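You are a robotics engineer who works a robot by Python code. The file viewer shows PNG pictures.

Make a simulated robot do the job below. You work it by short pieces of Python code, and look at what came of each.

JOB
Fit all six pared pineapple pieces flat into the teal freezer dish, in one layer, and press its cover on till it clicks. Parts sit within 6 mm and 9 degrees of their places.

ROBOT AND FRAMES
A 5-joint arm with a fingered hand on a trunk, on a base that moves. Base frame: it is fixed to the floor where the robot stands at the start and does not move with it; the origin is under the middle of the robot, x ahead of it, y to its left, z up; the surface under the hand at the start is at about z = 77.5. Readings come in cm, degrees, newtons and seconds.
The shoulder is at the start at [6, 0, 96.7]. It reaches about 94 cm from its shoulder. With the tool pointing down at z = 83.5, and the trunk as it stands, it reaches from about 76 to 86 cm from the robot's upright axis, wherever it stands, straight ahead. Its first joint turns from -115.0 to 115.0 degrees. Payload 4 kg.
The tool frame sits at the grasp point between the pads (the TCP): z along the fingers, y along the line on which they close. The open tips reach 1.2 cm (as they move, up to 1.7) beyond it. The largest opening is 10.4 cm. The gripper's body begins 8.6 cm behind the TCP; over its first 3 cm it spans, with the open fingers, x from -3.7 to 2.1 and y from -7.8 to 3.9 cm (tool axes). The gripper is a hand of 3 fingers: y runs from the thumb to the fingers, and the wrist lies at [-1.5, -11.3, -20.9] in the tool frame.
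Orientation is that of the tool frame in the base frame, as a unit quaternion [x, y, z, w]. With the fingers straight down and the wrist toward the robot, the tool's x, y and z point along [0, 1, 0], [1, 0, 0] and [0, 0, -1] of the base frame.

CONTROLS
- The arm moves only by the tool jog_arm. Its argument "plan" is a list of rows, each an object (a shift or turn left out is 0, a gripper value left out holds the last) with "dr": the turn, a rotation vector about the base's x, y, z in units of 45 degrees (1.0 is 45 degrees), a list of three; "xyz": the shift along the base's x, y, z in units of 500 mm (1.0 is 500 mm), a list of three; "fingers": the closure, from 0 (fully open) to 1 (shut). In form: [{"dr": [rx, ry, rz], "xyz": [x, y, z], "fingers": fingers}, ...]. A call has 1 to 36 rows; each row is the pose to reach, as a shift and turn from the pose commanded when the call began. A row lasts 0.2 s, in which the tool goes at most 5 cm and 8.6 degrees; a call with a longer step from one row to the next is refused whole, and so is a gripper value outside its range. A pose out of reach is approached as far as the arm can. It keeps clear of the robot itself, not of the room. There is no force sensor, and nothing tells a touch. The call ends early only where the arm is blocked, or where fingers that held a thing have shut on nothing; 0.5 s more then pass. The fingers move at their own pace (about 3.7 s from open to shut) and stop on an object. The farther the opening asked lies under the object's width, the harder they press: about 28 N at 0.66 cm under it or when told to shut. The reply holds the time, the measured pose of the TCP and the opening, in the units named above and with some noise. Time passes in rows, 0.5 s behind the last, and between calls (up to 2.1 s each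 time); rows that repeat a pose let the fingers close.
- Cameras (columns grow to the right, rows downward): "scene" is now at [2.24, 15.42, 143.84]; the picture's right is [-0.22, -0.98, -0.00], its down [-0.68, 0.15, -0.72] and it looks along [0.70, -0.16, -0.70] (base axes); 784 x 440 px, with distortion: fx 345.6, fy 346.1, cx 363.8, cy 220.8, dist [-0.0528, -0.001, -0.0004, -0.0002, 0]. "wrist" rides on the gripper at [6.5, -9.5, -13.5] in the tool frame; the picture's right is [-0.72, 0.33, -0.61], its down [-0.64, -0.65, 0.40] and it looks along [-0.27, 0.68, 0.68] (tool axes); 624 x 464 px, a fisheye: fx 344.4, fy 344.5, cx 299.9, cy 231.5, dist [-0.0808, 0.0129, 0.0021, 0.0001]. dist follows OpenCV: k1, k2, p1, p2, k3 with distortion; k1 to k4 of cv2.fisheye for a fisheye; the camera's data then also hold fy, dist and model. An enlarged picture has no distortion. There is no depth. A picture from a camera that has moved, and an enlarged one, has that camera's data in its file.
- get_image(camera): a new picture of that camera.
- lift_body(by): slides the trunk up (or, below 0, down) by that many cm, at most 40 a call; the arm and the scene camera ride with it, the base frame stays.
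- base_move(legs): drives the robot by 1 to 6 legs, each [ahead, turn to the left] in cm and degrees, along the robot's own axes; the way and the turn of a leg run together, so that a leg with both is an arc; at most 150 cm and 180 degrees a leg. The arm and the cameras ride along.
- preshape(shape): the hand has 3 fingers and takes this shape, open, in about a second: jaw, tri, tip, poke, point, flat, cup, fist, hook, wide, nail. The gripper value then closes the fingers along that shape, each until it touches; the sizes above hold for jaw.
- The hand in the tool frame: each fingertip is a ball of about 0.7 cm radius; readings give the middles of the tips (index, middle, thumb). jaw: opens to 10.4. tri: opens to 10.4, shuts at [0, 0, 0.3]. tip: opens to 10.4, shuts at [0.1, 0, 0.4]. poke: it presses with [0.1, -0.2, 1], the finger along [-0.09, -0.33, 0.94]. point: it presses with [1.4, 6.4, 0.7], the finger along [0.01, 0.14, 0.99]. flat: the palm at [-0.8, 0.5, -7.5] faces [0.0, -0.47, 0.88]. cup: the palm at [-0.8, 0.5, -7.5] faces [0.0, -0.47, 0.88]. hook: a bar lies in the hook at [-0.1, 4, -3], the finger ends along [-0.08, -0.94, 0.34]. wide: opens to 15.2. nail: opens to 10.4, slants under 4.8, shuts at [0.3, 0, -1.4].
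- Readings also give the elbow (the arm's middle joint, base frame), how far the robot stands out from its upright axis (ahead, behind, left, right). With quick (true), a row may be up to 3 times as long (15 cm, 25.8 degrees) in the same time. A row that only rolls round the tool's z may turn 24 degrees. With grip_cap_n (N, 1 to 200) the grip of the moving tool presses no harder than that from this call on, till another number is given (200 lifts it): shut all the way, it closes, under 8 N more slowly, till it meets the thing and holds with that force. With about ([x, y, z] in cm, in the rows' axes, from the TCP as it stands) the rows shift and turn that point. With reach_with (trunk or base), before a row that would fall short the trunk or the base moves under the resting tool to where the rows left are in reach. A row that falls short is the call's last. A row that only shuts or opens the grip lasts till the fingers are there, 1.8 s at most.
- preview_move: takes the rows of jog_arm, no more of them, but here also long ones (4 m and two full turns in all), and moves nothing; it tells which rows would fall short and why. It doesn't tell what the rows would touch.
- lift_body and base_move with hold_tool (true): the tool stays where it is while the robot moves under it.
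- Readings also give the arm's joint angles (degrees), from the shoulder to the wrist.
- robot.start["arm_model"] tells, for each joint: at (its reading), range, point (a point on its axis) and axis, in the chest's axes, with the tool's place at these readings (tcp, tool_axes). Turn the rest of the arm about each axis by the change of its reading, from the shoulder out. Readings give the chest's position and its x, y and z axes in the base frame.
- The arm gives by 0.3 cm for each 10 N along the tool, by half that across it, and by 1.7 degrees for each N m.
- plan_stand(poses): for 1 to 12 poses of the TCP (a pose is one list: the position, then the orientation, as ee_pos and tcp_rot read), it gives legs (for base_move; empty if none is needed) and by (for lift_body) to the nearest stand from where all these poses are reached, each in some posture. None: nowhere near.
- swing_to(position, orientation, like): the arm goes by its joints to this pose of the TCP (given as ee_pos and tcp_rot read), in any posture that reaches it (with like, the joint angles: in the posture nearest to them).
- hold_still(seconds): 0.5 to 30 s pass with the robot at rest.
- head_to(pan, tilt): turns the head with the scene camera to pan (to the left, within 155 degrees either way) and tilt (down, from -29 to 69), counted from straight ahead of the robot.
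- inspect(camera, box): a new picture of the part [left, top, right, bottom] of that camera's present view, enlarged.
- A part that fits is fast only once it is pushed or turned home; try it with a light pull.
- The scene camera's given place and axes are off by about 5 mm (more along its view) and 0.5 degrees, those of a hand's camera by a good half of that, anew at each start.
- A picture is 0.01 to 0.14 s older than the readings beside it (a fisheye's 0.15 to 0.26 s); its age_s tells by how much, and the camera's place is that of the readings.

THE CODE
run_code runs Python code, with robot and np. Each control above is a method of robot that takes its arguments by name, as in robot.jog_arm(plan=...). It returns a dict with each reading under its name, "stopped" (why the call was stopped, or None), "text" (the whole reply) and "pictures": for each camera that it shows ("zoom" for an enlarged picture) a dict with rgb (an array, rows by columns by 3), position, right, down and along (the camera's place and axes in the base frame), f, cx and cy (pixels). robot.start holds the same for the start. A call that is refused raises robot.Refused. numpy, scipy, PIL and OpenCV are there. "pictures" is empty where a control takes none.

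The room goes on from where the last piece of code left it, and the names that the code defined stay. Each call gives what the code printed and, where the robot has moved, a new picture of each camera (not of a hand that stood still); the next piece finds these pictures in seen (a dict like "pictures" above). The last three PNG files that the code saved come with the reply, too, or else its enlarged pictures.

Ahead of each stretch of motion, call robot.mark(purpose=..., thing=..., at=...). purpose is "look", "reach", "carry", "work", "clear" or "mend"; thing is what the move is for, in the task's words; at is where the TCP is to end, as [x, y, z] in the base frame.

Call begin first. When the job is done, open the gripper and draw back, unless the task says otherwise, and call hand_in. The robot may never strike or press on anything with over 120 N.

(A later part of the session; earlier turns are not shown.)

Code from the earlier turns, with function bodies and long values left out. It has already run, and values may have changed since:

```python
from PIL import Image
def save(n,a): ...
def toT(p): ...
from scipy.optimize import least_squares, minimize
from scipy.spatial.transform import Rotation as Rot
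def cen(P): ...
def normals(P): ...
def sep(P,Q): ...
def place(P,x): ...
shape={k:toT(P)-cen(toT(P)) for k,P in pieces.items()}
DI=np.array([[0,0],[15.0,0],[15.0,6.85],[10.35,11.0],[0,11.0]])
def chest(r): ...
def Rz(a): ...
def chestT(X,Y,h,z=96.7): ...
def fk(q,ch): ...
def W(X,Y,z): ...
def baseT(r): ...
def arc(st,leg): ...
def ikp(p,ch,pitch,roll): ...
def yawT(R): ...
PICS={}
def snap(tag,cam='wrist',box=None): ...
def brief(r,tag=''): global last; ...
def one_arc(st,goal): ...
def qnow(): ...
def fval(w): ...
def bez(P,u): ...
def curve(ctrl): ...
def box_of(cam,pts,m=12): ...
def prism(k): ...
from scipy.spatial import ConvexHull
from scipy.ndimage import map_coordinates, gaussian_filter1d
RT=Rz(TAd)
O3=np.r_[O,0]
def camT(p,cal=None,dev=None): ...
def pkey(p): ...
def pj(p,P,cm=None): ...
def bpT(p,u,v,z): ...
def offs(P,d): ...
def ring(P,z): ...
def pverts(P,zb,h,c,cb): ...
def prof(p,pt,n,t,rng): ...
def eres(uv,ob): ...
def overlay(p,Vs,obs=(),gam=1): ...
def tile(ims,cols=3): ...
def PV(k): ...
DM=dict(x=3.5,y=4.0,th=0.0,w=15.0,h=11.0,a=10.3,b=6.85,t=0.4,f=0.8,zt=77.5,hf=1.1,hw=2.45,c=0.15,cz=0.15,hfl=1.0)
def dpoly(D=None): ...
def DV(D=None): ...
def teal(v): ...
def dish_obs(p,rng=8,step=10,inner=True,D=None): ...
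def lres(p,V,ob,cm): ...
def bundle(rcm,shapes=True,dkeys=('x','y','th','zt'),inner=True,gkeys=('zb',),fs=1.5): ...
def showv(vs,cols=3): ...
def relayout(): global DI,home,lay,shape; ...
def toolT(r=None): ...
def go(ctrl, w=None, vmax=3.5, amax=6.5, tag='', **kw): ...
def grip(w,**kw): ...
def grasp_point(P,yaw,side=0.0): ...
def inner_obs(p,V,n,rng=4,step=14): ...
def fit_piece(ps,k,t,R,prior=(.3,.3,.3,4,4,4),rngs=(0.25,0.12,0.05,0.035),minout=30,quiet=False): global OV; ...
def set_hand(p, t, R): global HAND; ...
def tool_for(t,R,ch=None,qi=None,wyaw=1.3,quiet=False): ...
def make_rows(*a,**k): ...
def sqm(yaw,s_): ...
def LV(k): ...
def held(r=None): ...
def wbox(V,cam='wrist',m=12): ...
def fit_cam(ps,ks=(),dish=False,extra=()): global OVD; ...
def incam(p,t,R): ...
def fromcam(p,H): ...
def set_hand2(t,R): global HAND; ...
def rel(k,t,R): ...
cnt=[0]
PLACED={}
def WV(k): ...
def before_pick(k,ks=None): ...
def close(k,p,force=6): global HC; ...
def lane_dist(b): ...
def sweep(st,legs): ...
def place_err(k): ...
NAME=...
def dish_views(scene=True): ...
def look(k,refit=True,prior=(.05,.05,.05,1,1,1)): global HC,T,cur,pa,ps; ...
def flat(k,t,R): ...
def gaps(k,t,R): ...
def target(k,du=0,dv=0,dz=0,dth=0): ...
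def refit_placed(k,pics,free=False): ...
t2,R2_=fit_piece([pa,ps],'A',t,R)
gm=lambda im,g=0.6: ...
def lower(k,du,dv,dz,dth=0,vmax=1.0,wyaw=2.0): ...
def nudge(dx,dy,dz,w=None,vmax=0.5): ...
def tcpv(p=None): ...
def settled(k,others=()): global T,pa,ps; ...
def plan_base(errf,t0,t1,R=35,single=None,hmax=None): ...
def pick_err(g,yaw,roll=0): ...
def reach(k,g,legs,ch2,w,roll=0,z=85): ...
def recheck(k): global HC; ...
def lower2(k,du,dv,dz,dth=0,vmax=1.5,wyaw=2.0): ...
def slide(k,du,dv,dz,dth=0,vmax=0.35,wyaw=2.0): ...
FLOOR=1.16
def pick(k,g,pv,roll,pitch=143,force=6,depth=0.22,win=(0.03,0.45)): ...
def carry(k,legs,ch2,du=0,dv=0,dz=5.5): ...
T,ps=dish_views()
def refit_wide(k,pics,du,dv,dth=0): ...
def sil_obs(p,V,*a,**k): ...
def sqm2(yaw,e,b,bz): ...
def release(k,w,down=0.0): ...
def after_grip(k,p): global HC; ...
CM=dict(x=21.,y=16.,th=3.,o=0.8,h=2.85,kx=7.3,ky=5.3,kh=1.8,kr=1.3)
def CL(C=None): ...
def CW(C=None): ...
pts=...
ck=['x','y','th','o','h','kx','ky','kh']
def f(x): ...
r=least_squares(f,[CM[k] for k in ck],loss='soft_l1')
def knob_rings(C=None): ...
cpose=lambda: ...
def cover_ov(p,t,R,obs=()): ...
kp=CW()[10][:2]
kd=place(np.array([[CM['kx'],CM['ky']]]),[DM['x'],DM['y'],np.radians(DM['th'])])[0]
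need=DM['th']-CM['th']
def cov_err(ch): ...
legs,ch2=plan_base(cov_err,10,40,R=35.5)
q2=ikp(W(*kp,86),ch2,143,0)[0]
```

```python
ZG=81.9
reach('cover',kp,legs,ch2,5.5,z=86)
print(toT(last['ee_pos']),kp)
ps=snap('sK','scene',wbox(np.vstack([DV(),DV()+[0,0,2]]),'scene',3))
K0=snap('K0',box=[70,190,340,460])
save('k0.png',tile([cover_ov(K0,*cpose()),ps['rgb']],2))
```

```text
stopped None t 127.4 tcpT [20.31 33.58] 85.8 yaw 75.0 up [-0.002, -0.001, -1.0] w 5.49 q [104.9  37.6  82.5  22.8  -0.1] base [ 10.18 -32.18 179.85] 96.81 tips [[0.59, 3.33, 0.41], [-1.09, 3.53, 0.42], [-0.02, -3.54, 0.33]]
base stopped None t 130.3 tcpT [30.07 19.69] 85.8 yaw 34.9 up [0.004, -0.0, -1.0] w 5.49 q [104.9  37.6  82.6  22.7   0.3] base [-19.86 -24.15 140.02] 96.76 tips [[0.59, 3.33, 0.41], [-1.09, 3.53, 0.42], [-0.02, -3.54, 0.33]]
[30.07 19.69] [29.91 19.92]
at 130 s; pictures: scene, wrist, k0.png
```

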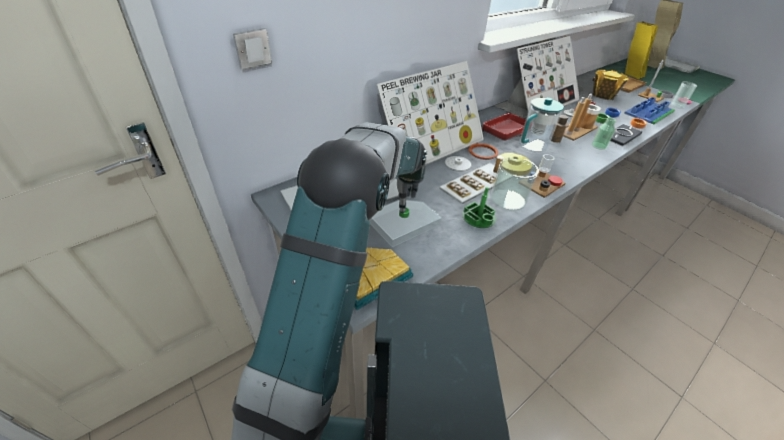

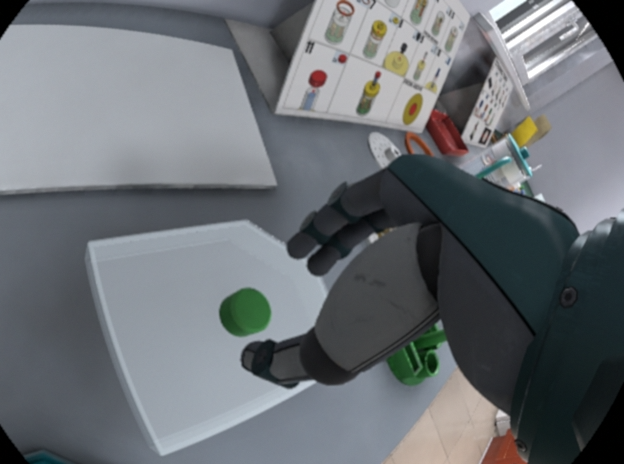

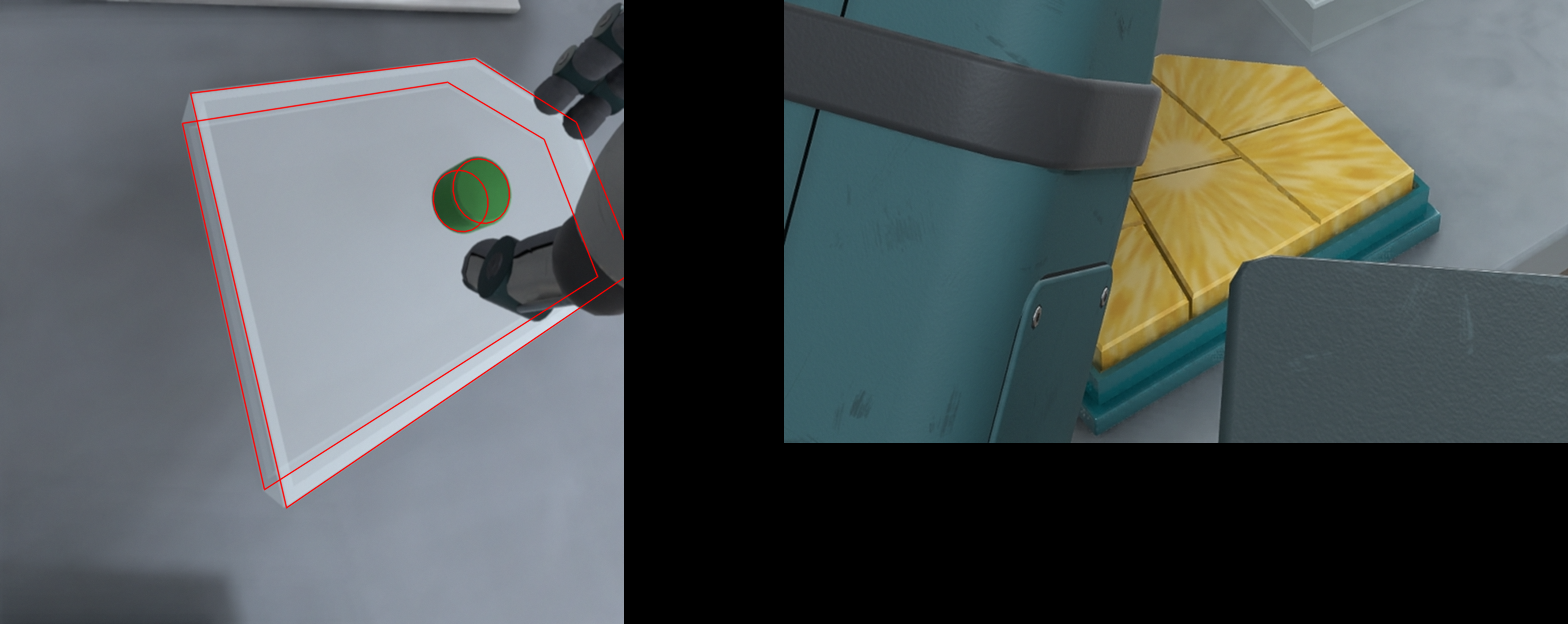

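```python
def CLV(C=None):
    C=C or CM;P=offs(DI,C['o']);a=np.linspace(0,2*np.pi,49)[:-1];u=np.c_[np.cos(a),np.sin(a)];c=np.array([C['kx'],C['ky']])
    return np.vstack([ring(P,0),ring(P,C['h']),ring(c+C['kr']*u,C['h']),ring(c+C['kr']*u,C['h']+C['kh']-0.2),ring(c+(C['kr']-0.2)*u,C['h']+C['kh'])])
def cover_obs(p,V,rng,step=10,bottom=True):
    o,Rc=camT(p);obs=[];N=normals(V[:5,:2])
    for e in range(5):
        e2=(e+1)%5;n3=np.r_[N[e],0];el=((V[5+e]-o)@n3)/(o[2]-V[5+e][2])
        for r in ([1,0] if el<-0.1 and bottom else [1]):
            i,j=5*r+e,5*r+e2;Ln=np.linalg.norm(V[j]-V[i]);dist=np.linalg.norm((V[i]+V[j])/2-o)
            for a in np.linspace(0.04,0.96,max(3,int(Ln/dist*p['f']/step))):
                X=V[i]*(1-a)+V[j]*a
                if (X-o)@Rc[:,2]<2: continue
                q=pj(p,[X,X+0.01*(V[j]-V[i]),X+0.1*n3]);t=q[1]-q[0];t/=np.linalg.norm(t);n=np.array([t[1],-t[0]]);n*=np.sign(n@(q[2]-q[0]))
                ss,v=prof(p,q[0],n,t,rng+4)
                if ss is None or v.max(1).min()<50: continue
                g=-gaussian_filter1d(v.mean(1),2,order=1);k=8+np.argmax(g[8:-8])
                if g[k]<0.7 or g[k]<g[k-1] or g[k]<g[k+1]: continue
                obs.append((i,j,*(q[0]+(ss[k]+0.25*(g[k-1]-g[k+1])/(g[k-1]-2*g[k]+g[k+1]))*n)))
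    uv=pj(p,V[10:]);hv=ConvexHull(uv).vertices
    for i,j in zip(hv,np.roll(hv,-1)):
        e=uv[j]-uv[i];L=np.linalg.norm(e);t=e/L;n=np.array([t[1],-t[0]])
        if L<2: continue
        for a in (np.arange(int(L/step)+1)+.5)/(int(L/step)+1):
            pt=uv[i]+a*e;ss,v=prof(p,pt,n,t,rng+4)
            if ss is None: continue
            y=v[:,1]-(v[:,0]+v[:,2])/2;g=gaussian_filter1d(v[:,2],2,order=1);k=8+np.argmax(g[8:-8])
            if g[k]<4 or y[k-7]<20 or v[k+7].max()<90 or g[k]<g[k-1] or g[k]<g[k+1]: continue
            obs.append((10+i,10+j,*(pt+(ss[k]+0.25*(g[k-1]-g[k+1])/(g[k-1]-2*g[k]+g[k+1]))*n)))
    return np.array(obs).reshape(-1,4)
def fit_cover(pics,t,R,prior=(.3,.3,.3,3,3,3),rngs=(.25,.12,.05,.04),keys=(),bottom=True):
    global OV
    c0=np.array([CM['kx'],CM['ky'],3.9]);x=np.zeros(6+len(keys))
    def pose(x):
        dR=Rot.from_rotvec(np.radians(x[3:6])).as_matrix();return t+x[:3]+R@c0-dR@R@c0,dR@R
    Cx=lambda x:{**CM,**{k:CM[k]+d for k,d in zip(keys,x[6:])}}
    def V(x): a,B=pose(x);return CLV(Cx(x))@B.T+a
    for rg in rngs:
        obs=[]
        for p in pics:
            sc=p['f']/((V(x).mean(0)-camT(p)[0])@camT(p)[1][:,2]);r=max(3,rg*sc);ob=cover_obs(p,V(x),r,bottom=bottom and rg<0.2)
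            if len(ob): obs.append((p,ob,max(.5,r/6),camT(p)))
        def res(x):
            v=V(x);r=np.concatenate([lres(p,v,ob,cm)/s_ for p,ob,s_,cm in obs]);return np.r_[np.sign(r)*np.sqrt(np.log1p(r*r)),x[:6]/np.array(prior),x[6:]/0.05]
        sol=least_squares(res,x);x=sol.x
    r=np.concatenate([lres(p,V(x),ob,cm) for p,ob,s_,cm in obs])
    print('cover fit n',len(r),'med',np.median(abs(r)).round(2),'inl',(abs(r)<.7).mean().round(2),'d',x.round(3).tolist())
    OV=[overlay(p,[],[ob]) for p,ob,_,_ in obs];out=pose(x);CM.update(Cx(x));return out
CT=[[60,190,250,380],[110,310,330,464],[200,190,340,345]]
def cover_pics():
    cnt[0]+=1;return [snap('K%d_%d'%(cnt[0],i),box=b) for i,b in enumerate(CT)]
KP=cover_pics();ks=snap('Ks','scene',wbox(CW(),'scene',4))
t,R=fit_cover(KP,*cpose(),keys=('o','h','kx','ky','kr','kh'));o=OV;print(CM)
fit_cover([ks],*cpose())
zc=snap('kc',box=[75,228,125,278]);zc2=snap('kc2',box=[140,420,184,464])
save('k1.png',tile(o+[np.clip((z['rgb'].astype(float)-z['rgb'].mean())*2.5+128,0,255) for z in (zc,zc2)]))
```

```text
cover fit n 463 med 0.1 inl 1.0 d [-0.22, -0.024, 0.458, 0.389, -0.072, -0.076, -0.121, -0.036, 0.03, 0.004, 0.081, -0.125]
{'x': np.float64(22.061774983207854), 'y': np.float64(14.812747751156135), 'th': np.float64(-3.1671073348402747), 'o': np.float64(0.6887786841093869), 'h': np.float64(2.9495180833516454), 'kx': np.float64(7.5878347683185945), 'ky': np.float64(5.541219933885065), 'kh': np.float64(1.7824461657766604), 'kr': np.float64(1.3814649877494471)}
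cover fit n 226 med 0.44 inl 0.61 d [-0.741, -0.651, 0.922, 0.624, -0.801, 0.397]
at 130 s; pictures: k1.png
```

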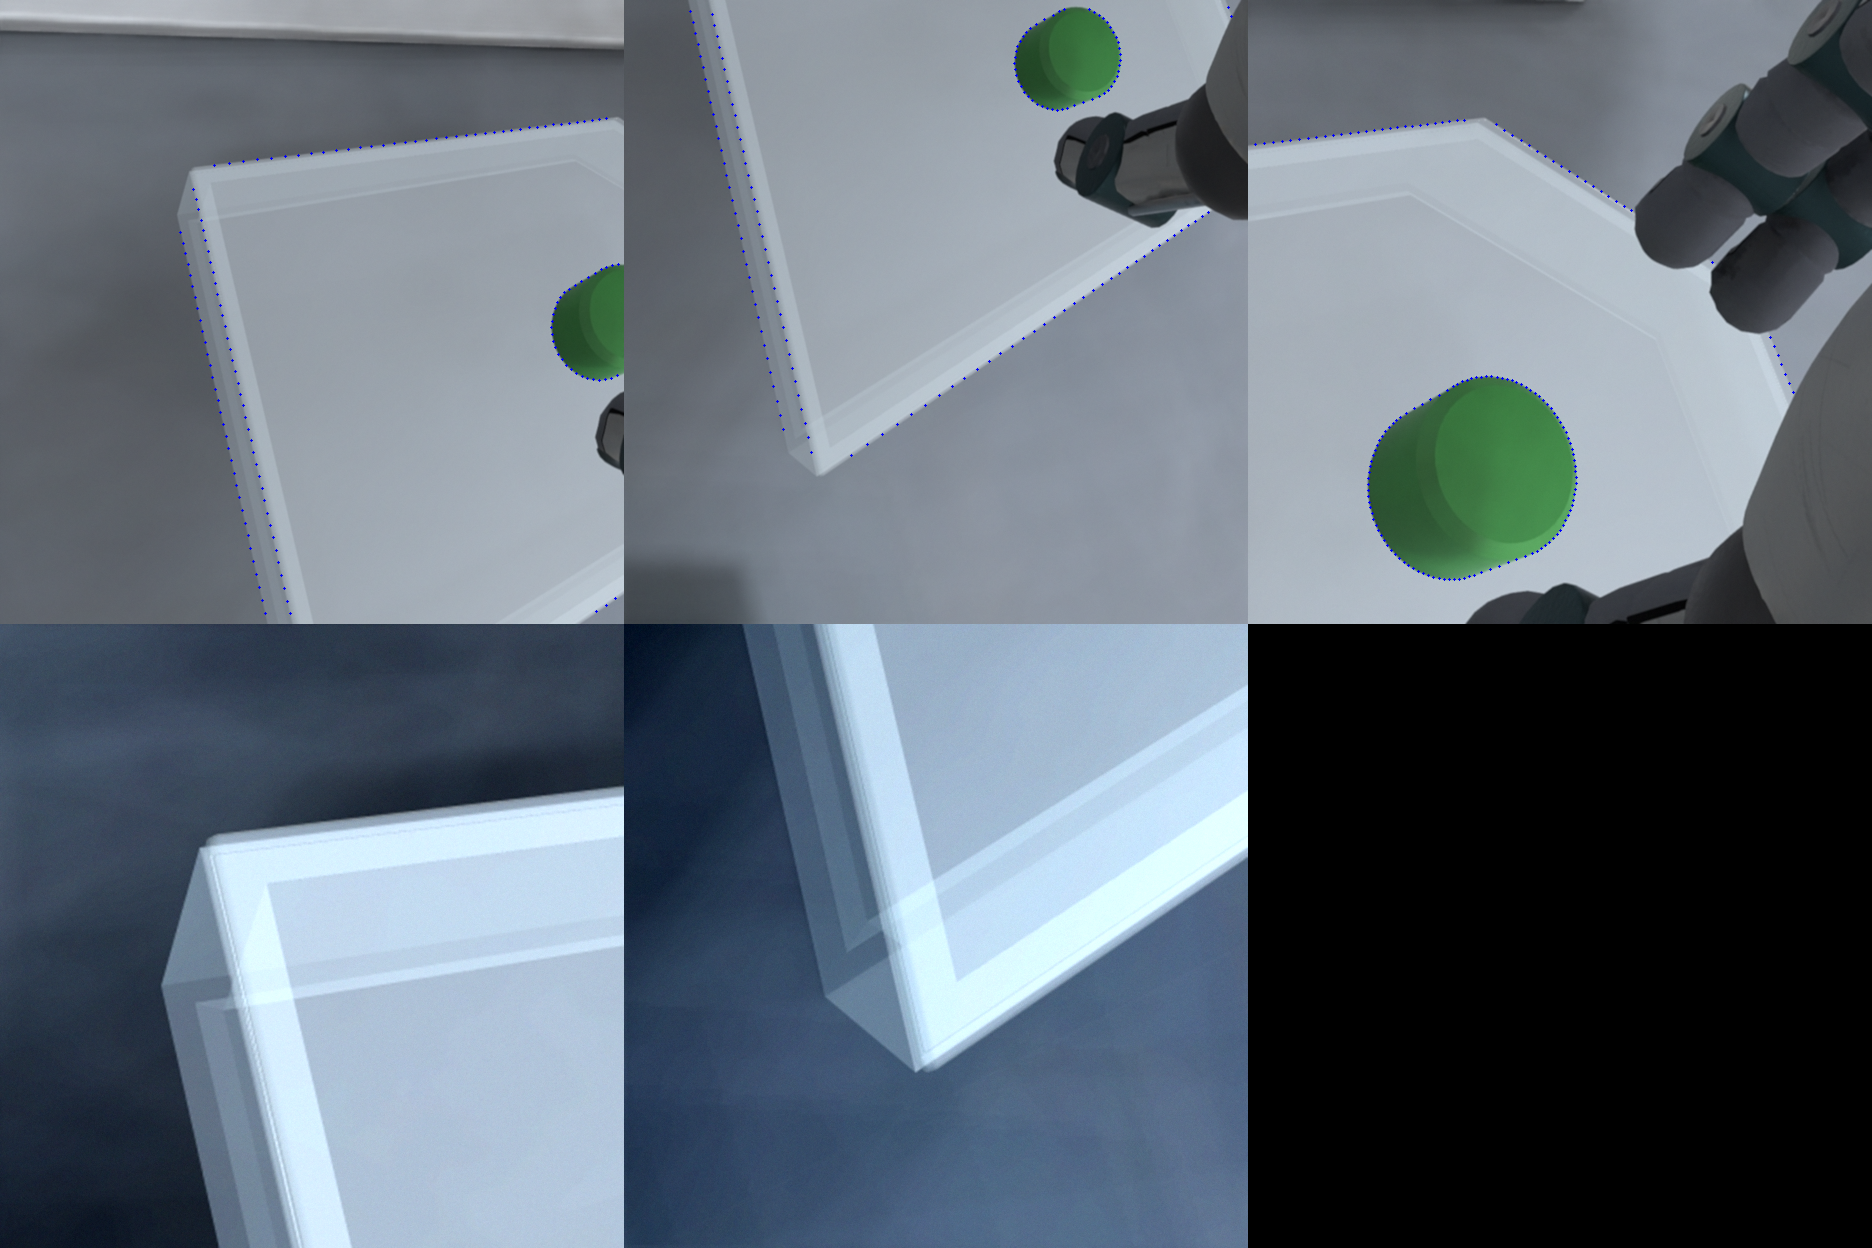

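View /workdir/runs/start0/k1.png

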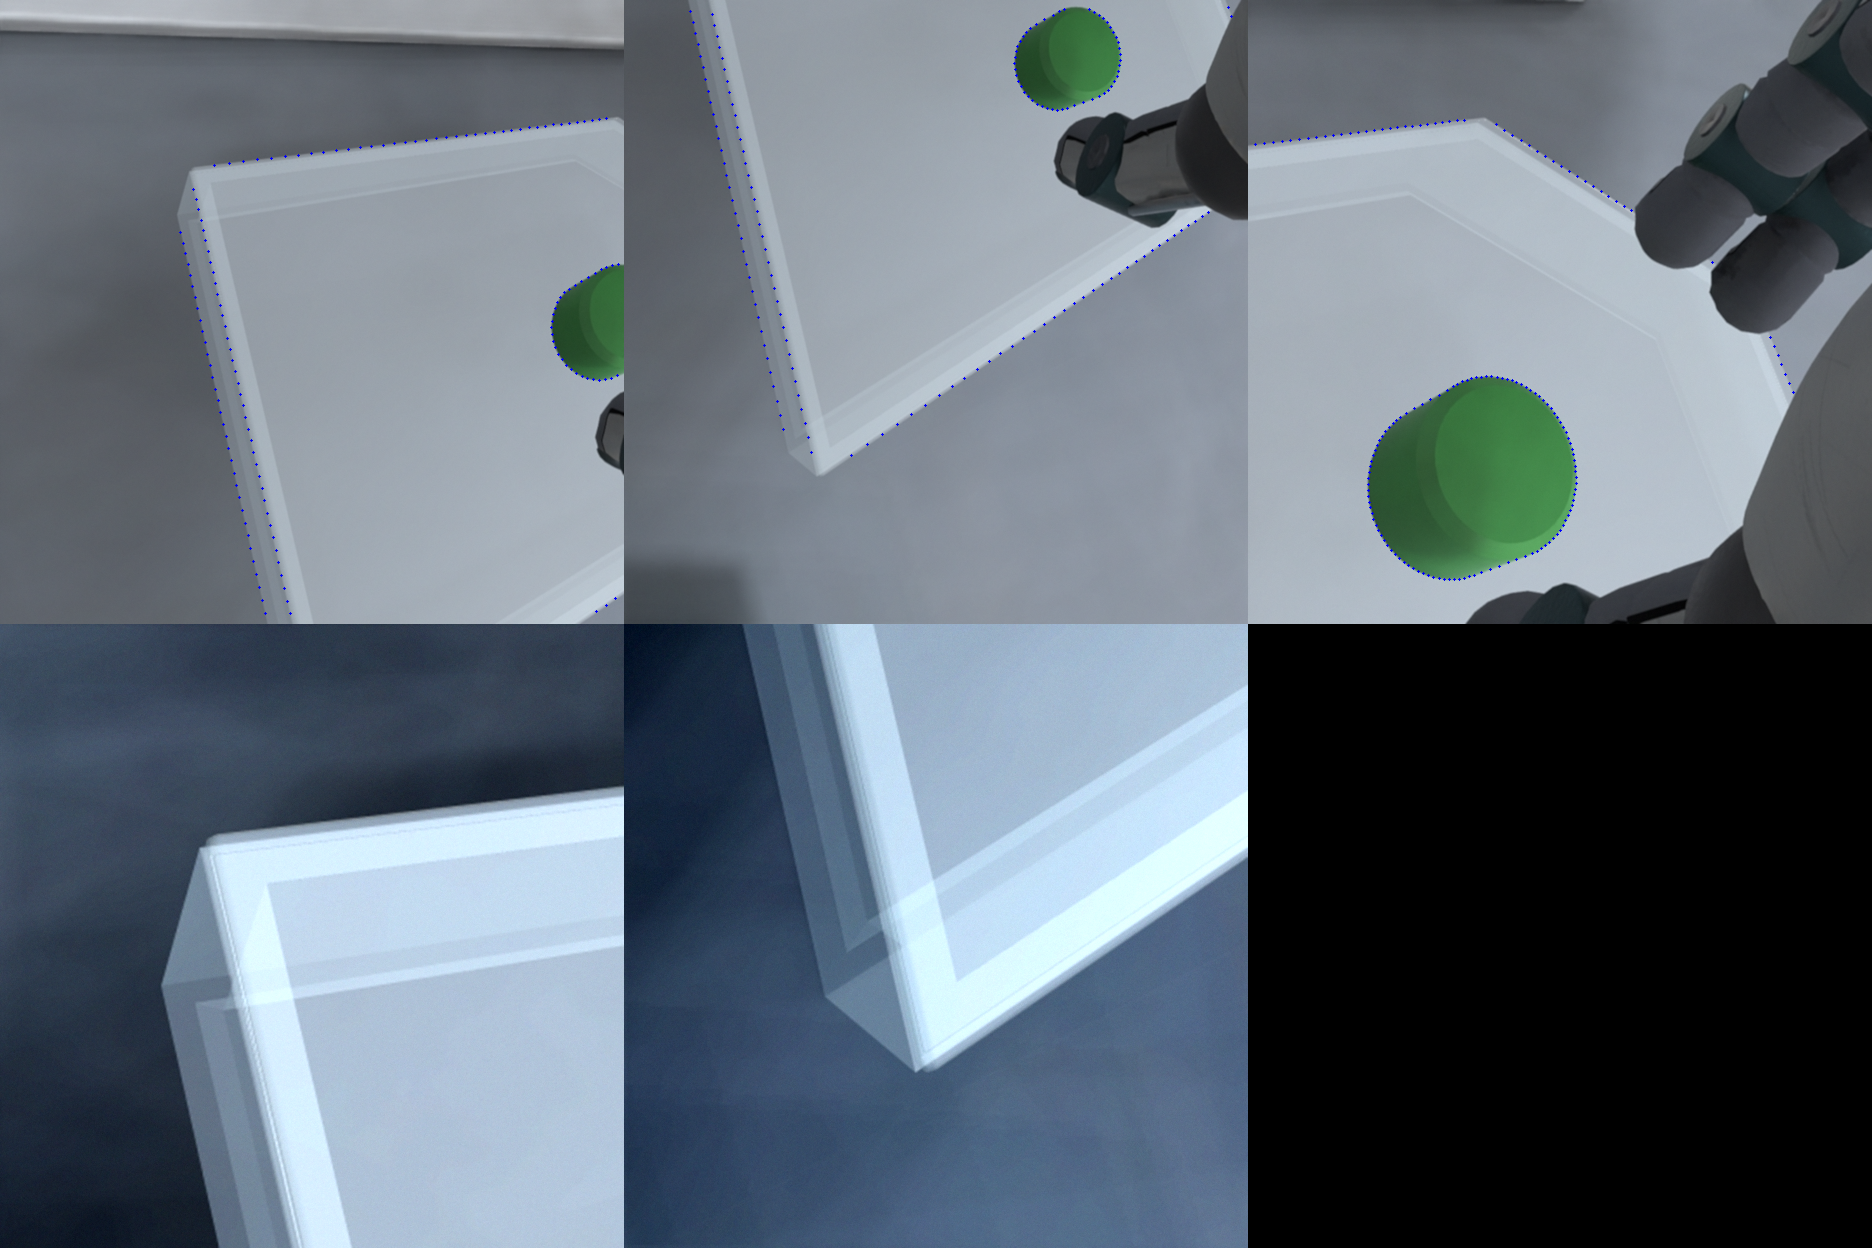

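```python
CM.update(o=0.82,h=3.0,kx=7.545,ky=5.54,kh=1.85,kr=1.4);C0=dict(CM)
for v in ('s0c','s1c','cov2','cov5','Ks'):
    CM.update(C0);fit_cover([PICS[v]],*cpose(),prior=(.3,.3,.01,.1,.1,1),keys=('o','h','kr','kh'));print(v,{k:round(float(CM[k]),3) for k in ('o','h','kr','kh')})
CM.update(C0);CM['o']=0.83
t,R=fit_cover(KP,*cpose(),keys=('h','kx','ky','kr','kh'));print({k:round(float(v),3) for k,v in CM.items()})
```

```text
cover fit n 220 med 0.19 inl 0.9 d [-0.048, 0.195, -0.002, 0.678, -0.247, -0.22, 0.028, -0.288, -0.01, 0.131]
s0c {'o': 0.848, 'h': 2.712, 'kr': 1.39, 'kh': 1.981}
cover fit n 202 med 0.18 inl 0.79 d [0.002, -0.08, -0.001, 0.378, -0.375, -0.362, 0.025, 0.049, -0.063, 0.118]
s1c {'o': 0.845, 'h': 3.049, 'kr': 1.337, 'kh': 1.968}
cover fit n 261 med 0.12 inl 0.9 d [-0.043, 0.02, 0.001, -0.184, -0.635, -0.21, 0.005, -0.029, -0.02, 0.115]
cov2 {'o': 0.825, 'h': 2.971, 'kr': 1.38, 'kh': 1.965}
cover fit n 250 med 0.15 inl 0.89 d [0.056, 0.261, -0.003, 0.835, -0.121, -0.061, 0.024, -0.247, -0.012, 0.125]
cov5 {'o': 0.844, 'h': 2.753, 'kr': 1.388, 'kh': 1.975}
cover fit n 198 med 0.12 inl 0.88 d [0.067, 0.142, 0.0, 0.106, 0.054, 0.037, 0.095, -0.089, -0.025, 0.102]
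Ks {'o': 0.915, 'h': 2.911, 'kr': 1.375, 'kh': 1.952}
cover fit n 462 med 0.14 inl 0.98 d [-0.015, -0.017, -0.152, 0.395, -0.428, -0.084, 0.161, 0.078, 0.006, 0.012, -0.036]
{'x': 22.062, 'y': 14.813, 'th': -3.167, 'o': 0.83, 'h': 3.161, 'kx': 7.623, 'ky': 5.546, 'kh': 1.814, 'kr': 1.412}
at 130 s; pictures: none, as the robot has not moved
```

```python
CM.update(o=0.835,h=3.05,kx=7.56,ky=5.54,kh=1.9,kr=1.4)
t,R=fit_cover(KP,*cpose());knob=lambda t,R:t+R@[CM['kx'],CM['ky'],CM['h']]
kb=knob(t,R);pv=tcpv(KP[0]);print('knob foot',kb,'tcp',pv)
Rt=toolT()[1];goal=kb+0.17*Rt[:,0]+[0,0,1.3];pm=RT.T@(fk(qnow(),chest(last))[0]-O3);e=goal+pm-pv;print(e)
go([[e[0],e[1],e[2]+1.5,143,0],[*e,143,0]],vmax=1.5)
CT=[[50,150,250,350],[110,290,330,464],[200,150,350,345]]
KP=cover_pics();t,R=fit_cover(KP,*cpose());kb=knob(t,R);pv=tcpv(KP[0]);print('knob foot in tool',toolT()[1].T@(kb-pv));tk0,Rk0=t,R
```

```text
cover fit n 464 med 0.29 inl 0.77 d [-0.015, -0.017, -0.02, 0.185, -0.238, -0.127]
knob foot [29.9  19.91 80.55] tcp [29.98 19.67 85.86]
[29.91 20.07 81.79]
 stopped None t 131.5 tcpT [29.92 20.24] 81.86 yaw 35.3 up [0.002, 0.002, -1.0] w 5.49 q [104.6  41.   83.8  18.1   0.1] base [-19.89 -24.16 140.01] 96.76 tips [[0.59, 3.33, 0.41], [-1.11, 3.35, 0.42], [-0.02, -3.59, 0.36]]
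cover fit n 392 med 0.14 inl 0.8 d [0.019, -0.112, -0.472, 0.031, -0.489, -0.066]
knob foot in tool [-0.24 -0.05  1.85]
at 131 s; pictures: scene, wrist, 438_zoom.png, 439_zoom.png, 440_zoom.png
```

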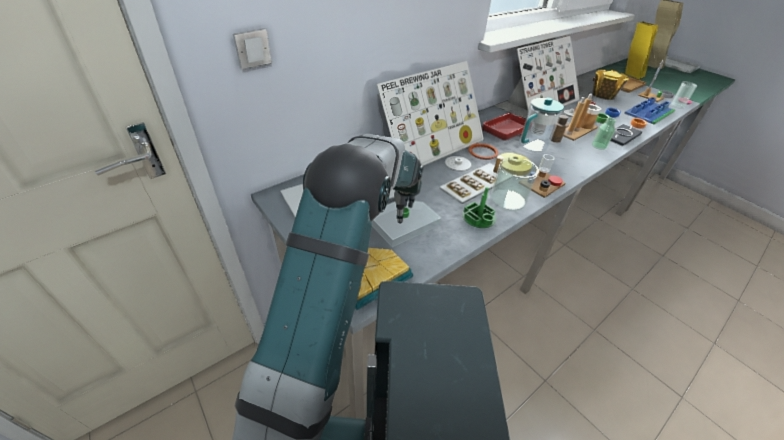

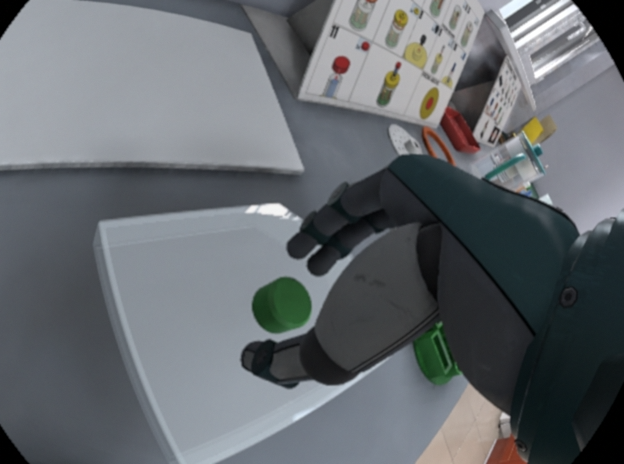

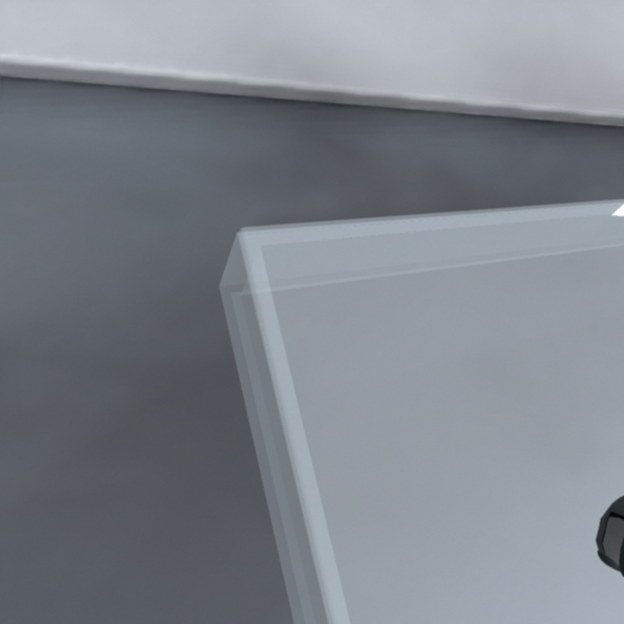

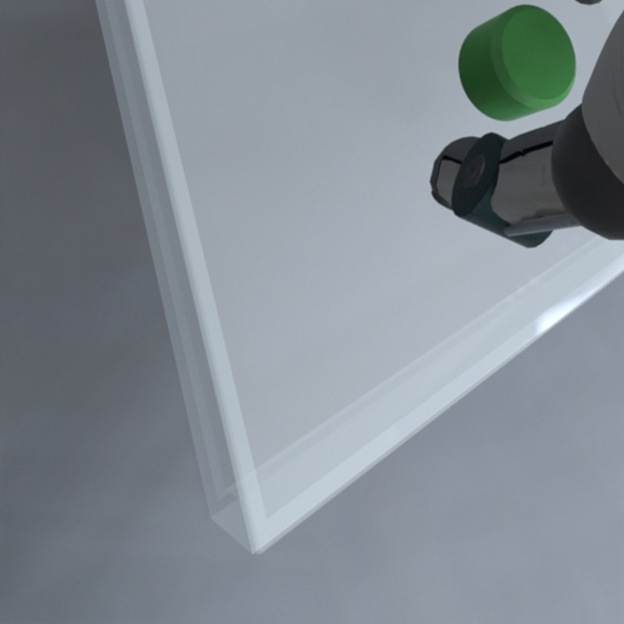

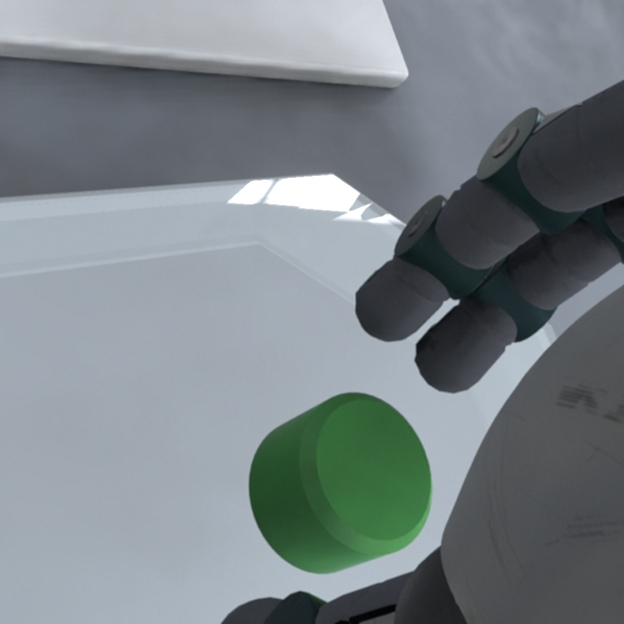

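```python
d=[0,0,-0.32/50]
brief(robot.jog_arm(plan=[dict(xyz=d),dict(xyz=d,fingers=1.0)],grip_cap_n=15))
KP=cover_pics();t,R=fit_cover(KP,*cpose(),rngs=(.5,.25,.12,.05,.04));kb=knob(t,R);pv=tcpv(KP[0]);print('knob foot in tool',toolT()[1].T@(kb-pv))
save('k2.png',tile(OV))
HC=incam(KP[0],t,R);set_hand2(t,R)
def ctarget(du=0,dv=0,dz=0,dth=0):
    R=Rz(DM['th']+dth);c=np.array([CM['kx'],CM['ky'],0]);return np.array([DM['x']+du,DM['y']+dv,DM['zt']+FLOOR+dz])+Rz(DM['th'])@c-R@c,R
tool_for(*ctarget(dz=1.5),wyaw=2)
```

```text
stopped None t 134.9 tcpT [30.03 20.28] 81.87 yaw 35.1 up [0.004, 0.006, -1.0] w 1.9 q [104.5  41.1  83.6  18.    0.3] base [-19.92 -24.16 140.03] 96.76 tips [[0.61, 1.03, 0.4], [-1.1, 1.1, 0.4], [-0.04, -2.54, 0.28]]
cover fit n 321 med 0.14 inl 0.81 d [-0.351, -0.153, 0.07, 0.389, -0.387, -0.052]
knob foot in tool [-0.23 -0.56  1.33]
q [101.45  10.18 128.38   4.68   0.15] rot err [-0. -0. -0.] pos err 0.0
at 135 s; pictures: scene, wrist, k2.png
```

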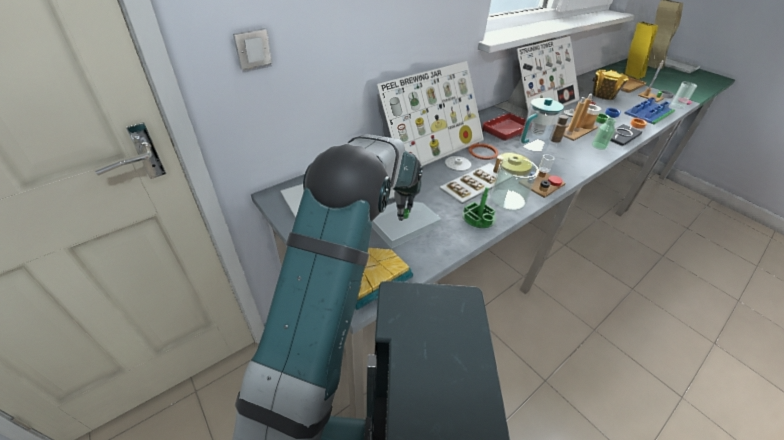

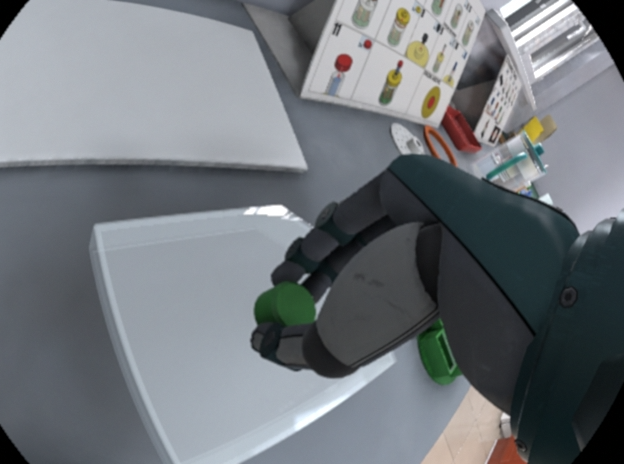

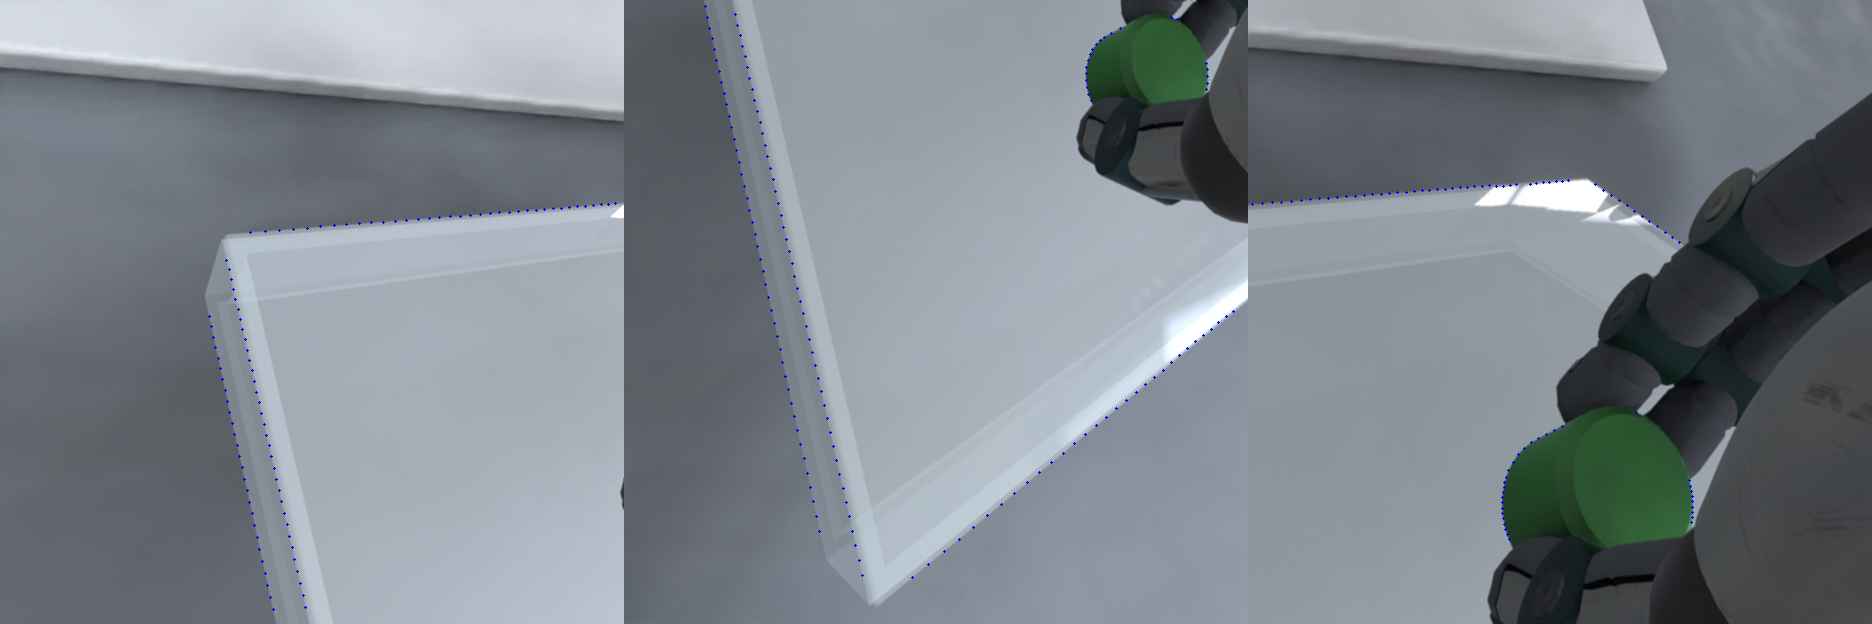

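```python
c,e,q=tool_for(*ctarget(dz=3.6),wyaw=2);p0=RT.T@(fk(qnow(),chest(last))[0]-O3)
ctrl=[[p0[0],p0[1],p0[2]+5,None,None],[p0[0],p0[1],p0[2]+8,None,None],[p0[0],p0[1],p0[2]+8,None,None],[c[0],c[1],c[2]+2.5,c[3],c[4]],[c[0],c[1],c[2]+2,c[3],c[4]],c]
rows,path=make_rows(curve(ctrl),2.5)
worst=9
for r_ in path:
    a,B=fk(r_[3:],chest(last));V=(CL()[:5]@HAND[1].T+HAND[0])@(RT.T@B).T+RT.T@(a-O3);sp=sep(V[:,:2],offs(dpoly(),0.85));print(round(sp,1),round(V[:,2].min(),1),end=' | ')
    if sp<1: worst=min(worst,V[:,2].min()-81.2)
print(worst)
assert worst>0.9
robot.mark(purpose='carry',thing=NAME['cover'],at=W(c[0],c[1],c[2]-3.4).tolist())
go(ctrl,vmax=2.5)
def crel(t,R):
    tt,RR=ctarget();c=np.array([CM['kx'],CM['ky'],0]);V=CL()[:5];dv=(V@R.T+t)-(V@RR.T+tt)
    print('cover off',((t+R@c)-(tt+RR@c)).round(3).tolist(),'rot',Rot.from_matrix(R@RR.T).as_rotvec()*57.3,'corners',dv.round(2).tolist())
TILES=[[50,220,250,420],[150,290,324,464],[20,320,160,460],[120,150,300,330],[250,330,420,464]]
T,ps=dish_views();KP=cover_pics();t,R=fromcam(KP[0],HC);crel(t,R);t2,R2_=fit_cover(KP,t,R,prior=(.1,.1,.1,1,1,2));crel(t2,R2_)
save('k3.png',tile(OV+[overlay(T[0],[(DV()[:15],5)]),overlay(T[1],[(DV()[:15],5)]),cover_ov(ps,t2,R2_)]))
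```

```text
q [101.45   7.63 127.32   8.29   0.15] rot err [-0. -0. -0.] pos err 0.0
2.6 78.4 | 2.6 80.4 | 2.1 82.7 | 0.3 84.1 | -1.9 84.6 | -4.2 84.8 | -6.5 84.8 | -8.3 84.7 | -9.5 84.6 | -10.7 84.4 | -11.9 84.0 | -12.7 83.2 | -12.8 82.3 | 1.0774248761574796
 stopped None t 137.9 tcpT [11.26 10.15] 86.19 yaw 38.6 up [0.002, -0.01, -1.0] w 1.73 q [101.4   7.7 127.7   8.1   0.1] base [-19.87 -24.13 140.02] 96.76 tips [[0.65, 0.87, 0.41], [-1.13, 1.08, 0.36], [-0.04, -2.54, 0.28]]
Traceback (most recent call last):
  File "code80", line 16, in <module>
    T,ps=dish_views();KP=cover_pics();t,R=fromcam(KP[0],HC);crel(t,R);t2,R2_=fit_cover(KP,t,R,prior=(.1,.1,.1,1,1,2));crel(t2,R2_)
         ~~~~~~~~~~^^
  File "code33", line 3, in dish_views
    cnt[0]+=1;T=[snap('T%d_%d'%(cnt[0],i),box=b) for i,b in enumerate(TILES)];fit_cam(T,dish=True)
                                                                              ~~~~~~~^^^^^^^^^^^^^
  File "code24", line 15, in fit_cam
    x=least_squares(res,x).x
      ~~~~~~~~~~~~~^^^^^^^
  File "code24", line 14, in res
    r=np.concatenate([lres(p,V,ob,camT(p,None,x))/s_ for p,V,ob,s_ in obs if len(ob)]);return np.r_[np.sign(r)*np.sqrt(np.log1p(r*r)),x/[.1,.1,.08,.2,.2,.2]]
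ValueError: need at least one array to concatenate
at 138 s; pictures: scene, wrist, 450_zoom.png, 451_zoom.png, 452_zoom.png
```

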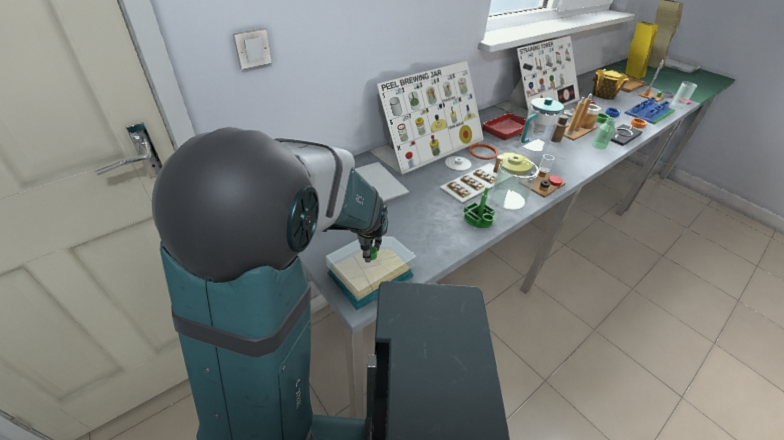

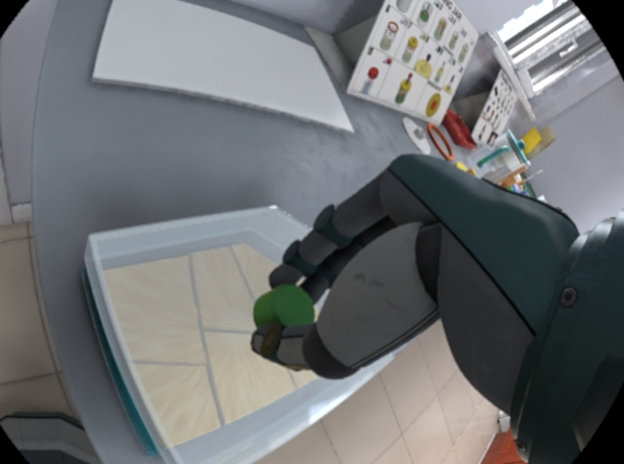

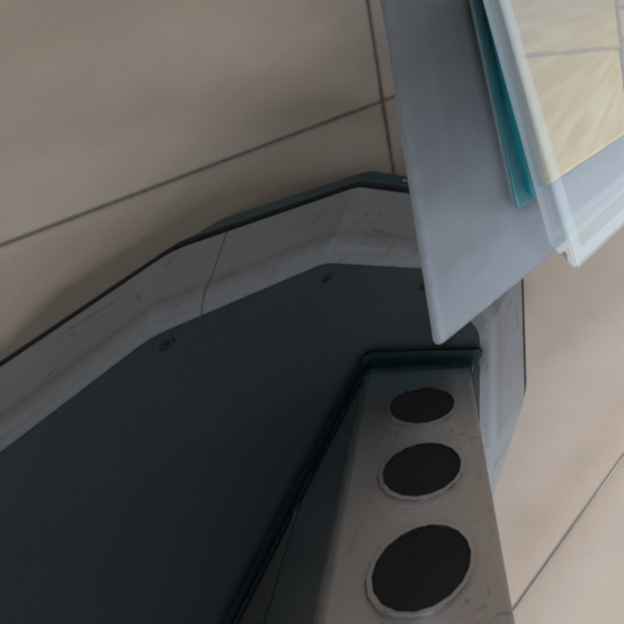

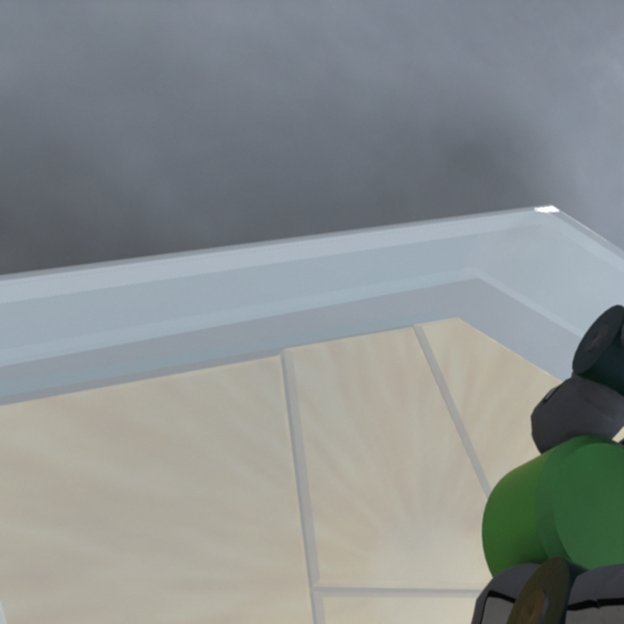

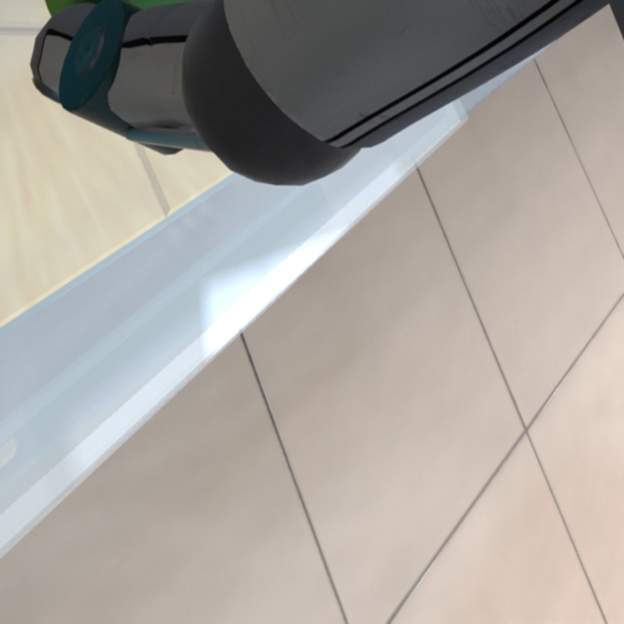

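```python
pS=PICS['T45_s']
for k in 'CFED': refit_placed(k,[pS])
def cover_look(t0=None):
    global KP,ps
    KP=cover_pics();ps=snap('K%d_s'%cnt[0],'scene',wbox(np.vstack([DV(),DV()+[0,0,5]]),'scene',3));ex=[WV(k) for k in PLACED]
    fit_cam(KP,dish=True,extra=ex);fit_cam(ps,dish=True,extra=ex)
    t,R=fromcam(KP[0],HC);print('as before',end=' ');crel(t,R)
    tw,Rw=fit_cover(KP,t,R,prior=(.2,.2,.2,2,2,3),rngs=(.5,.25,.12,.05,.04));crel(tw,Rw);o=OV
    ts,Rs=fit_cover([ps],tw,Rw,prior=(.1,.1,.1,1,1,2));crel(ts,Rs);o2=OV
    tb,Rb=fit_cover(KP+[ps],tw,Rw,prior=(.1,.1,.1,1,1,2));crel(tb,Rb)
    save('kl%d.png'%cnt[0],tile([o[0],o[1],overlay(KP[0],[(DV()[:15],5)]+[(WV(k)[-len(shape[k]):],len(shape[k])) for k in PLACED]),o2[0],overlay(ps,[(DV()[:15],5),(CL()[:10]@Rw.T+tw,5)])]))
    return (tw,Rw),(tb,Rb)
cw,cb=cover_look()
```

```text
C fit n 30 med 0.19 inl 0.87 d [-0.1  -0.15  0.    0.    0.   -0.19] sd [0.01 0.01 0.   0.02 0.02 0.16] pos [ 6.33 12.05 78.68] eul [5.18 0.   0.  ]
C off place [0.014, -0.23, 0.0] rot [ 0.    0.   -0.09]
C gaps {'top': 0.32, 'left': 0.1, 'B': 0.08, 'D': -0.02, 'F': 0.01}
F fit n 17 med 0.08 inl 0.94 d [-0.25  0.01  0.    0.    0.   -0.6 ] sd [0.04 0.01 0.   0.02 0.02 0.3 ] pos [10.81 12.15 78.68] eul [56.11  0.    0.  ]
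F off place [-0.283, -0.107, 0.0] rot [ 0.    0.   -0.22]
F gaps {'top': 0.21, 'B': -0.01, 'A': 0.28, 'E': 0.32, 'C': -0.23}
E fit n 23 med 0.09 inl 0.87 d [ 0.01  0.01  0.    0.   -0.    0.  ] sd [0.01 0.01 0.   0.02 0.02 0.21] pos [15.34 11.61 78.68] eul [33.77  0.   -0.  ]
E off place [-0.046, -0.112, 0.0] rot [ 0.   -0.   -0.84]
E gaps {'right': 0.15, 'chamfer': 0.17, 'top': 0.17, 'A': 0.05, 'F': 0.33}
D fit n 26 med 0.09 inl 1.0 d [-0.01 -0.02  0.   -0.    0.   -0.16] sd [0.   0.01 0.   0.02 0.02 0.16] pos [ 5.55  6.68 78.68] eul [23.9 -0.   0. ]
D off place [-0.047, -0.119, 0.0] rot [-0.    0.    0.15]
D gaps {'bottom': -0.02, 'left': 0.04, 'B': 0.17, 'C': 0.0}
cam dev [ 0.05 -0.01  0.11 -0.08  0.32  0.15] n 107 med 0.11 inl 0.96
cam dev [ 0.02 -0.02 -0.02 -0.01  0.04  0.19] n 77 med 0.15 inl 0.83
as before cover off [0.117, -0.332, 3.108] rot [-0.35  0.04 -0.36] corners [[0.08, -0.28, 3.15], [0.08, -0.38, 3.14], [0.13, -0.38, 3.09], [0.16, -0.35, 3.07], [0.16, -0.28, 3.07]]
cover fit n 302 med 0.23 inl 0.82 d [-0.072, -0.108, -0.048, -0.148, 0.652, 2.534]
cover off [0.002, -0.451, 3.06] rot [-0.5   0.69  2.18] corners [[0.25, -0.76, 3.22], [0.24, -0.13, 3.01], [-0.08, -0.14, 2.94], [-0.24, -0.33, 2.97], [-0.23, -0.78, 3.11]]
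cover fit n 187 med 0.33 inl 0.74 d [-0.136, 0.082, 0.172, -0.361, 0.056, -0.125]
cover off [-0.138, -0.394, 3.233] rot [-0.86  0.75  2.05] corners [[0.1, -0.69, 3.44], [0.08, -0.09, 3.21], [-0.21, -0.1, 3.09], [-0.37, -0.28, 3.09], [-0.36, -0.7, 3.25]]
cover fit n 455 med 0.45 inl 0.58 d [-0.003, 0.036, 0.005, -0.68, -0.043, -0.095]
cover off [0.002, -0.462, 3.065] rot [-1.18  0.66  2.08] corners [[0.24, -0.76, 3.3], [0.23, -0.15, 3.1], [-0.07, -0.16, 2.93], [-0.23, -0.35, 2.9], [-0.22, -0.77, 3.04]]
at 138 s; pictures: none, as the robot has not moved
```

```python
Image.open('kl%d.png'%cnt[0]).save('klv.png');print(cnt[0]);snap('dummy',box=[60,220,200,464])
```

```text
50
at 138 s; pictures: none, as the robot has not moved
```

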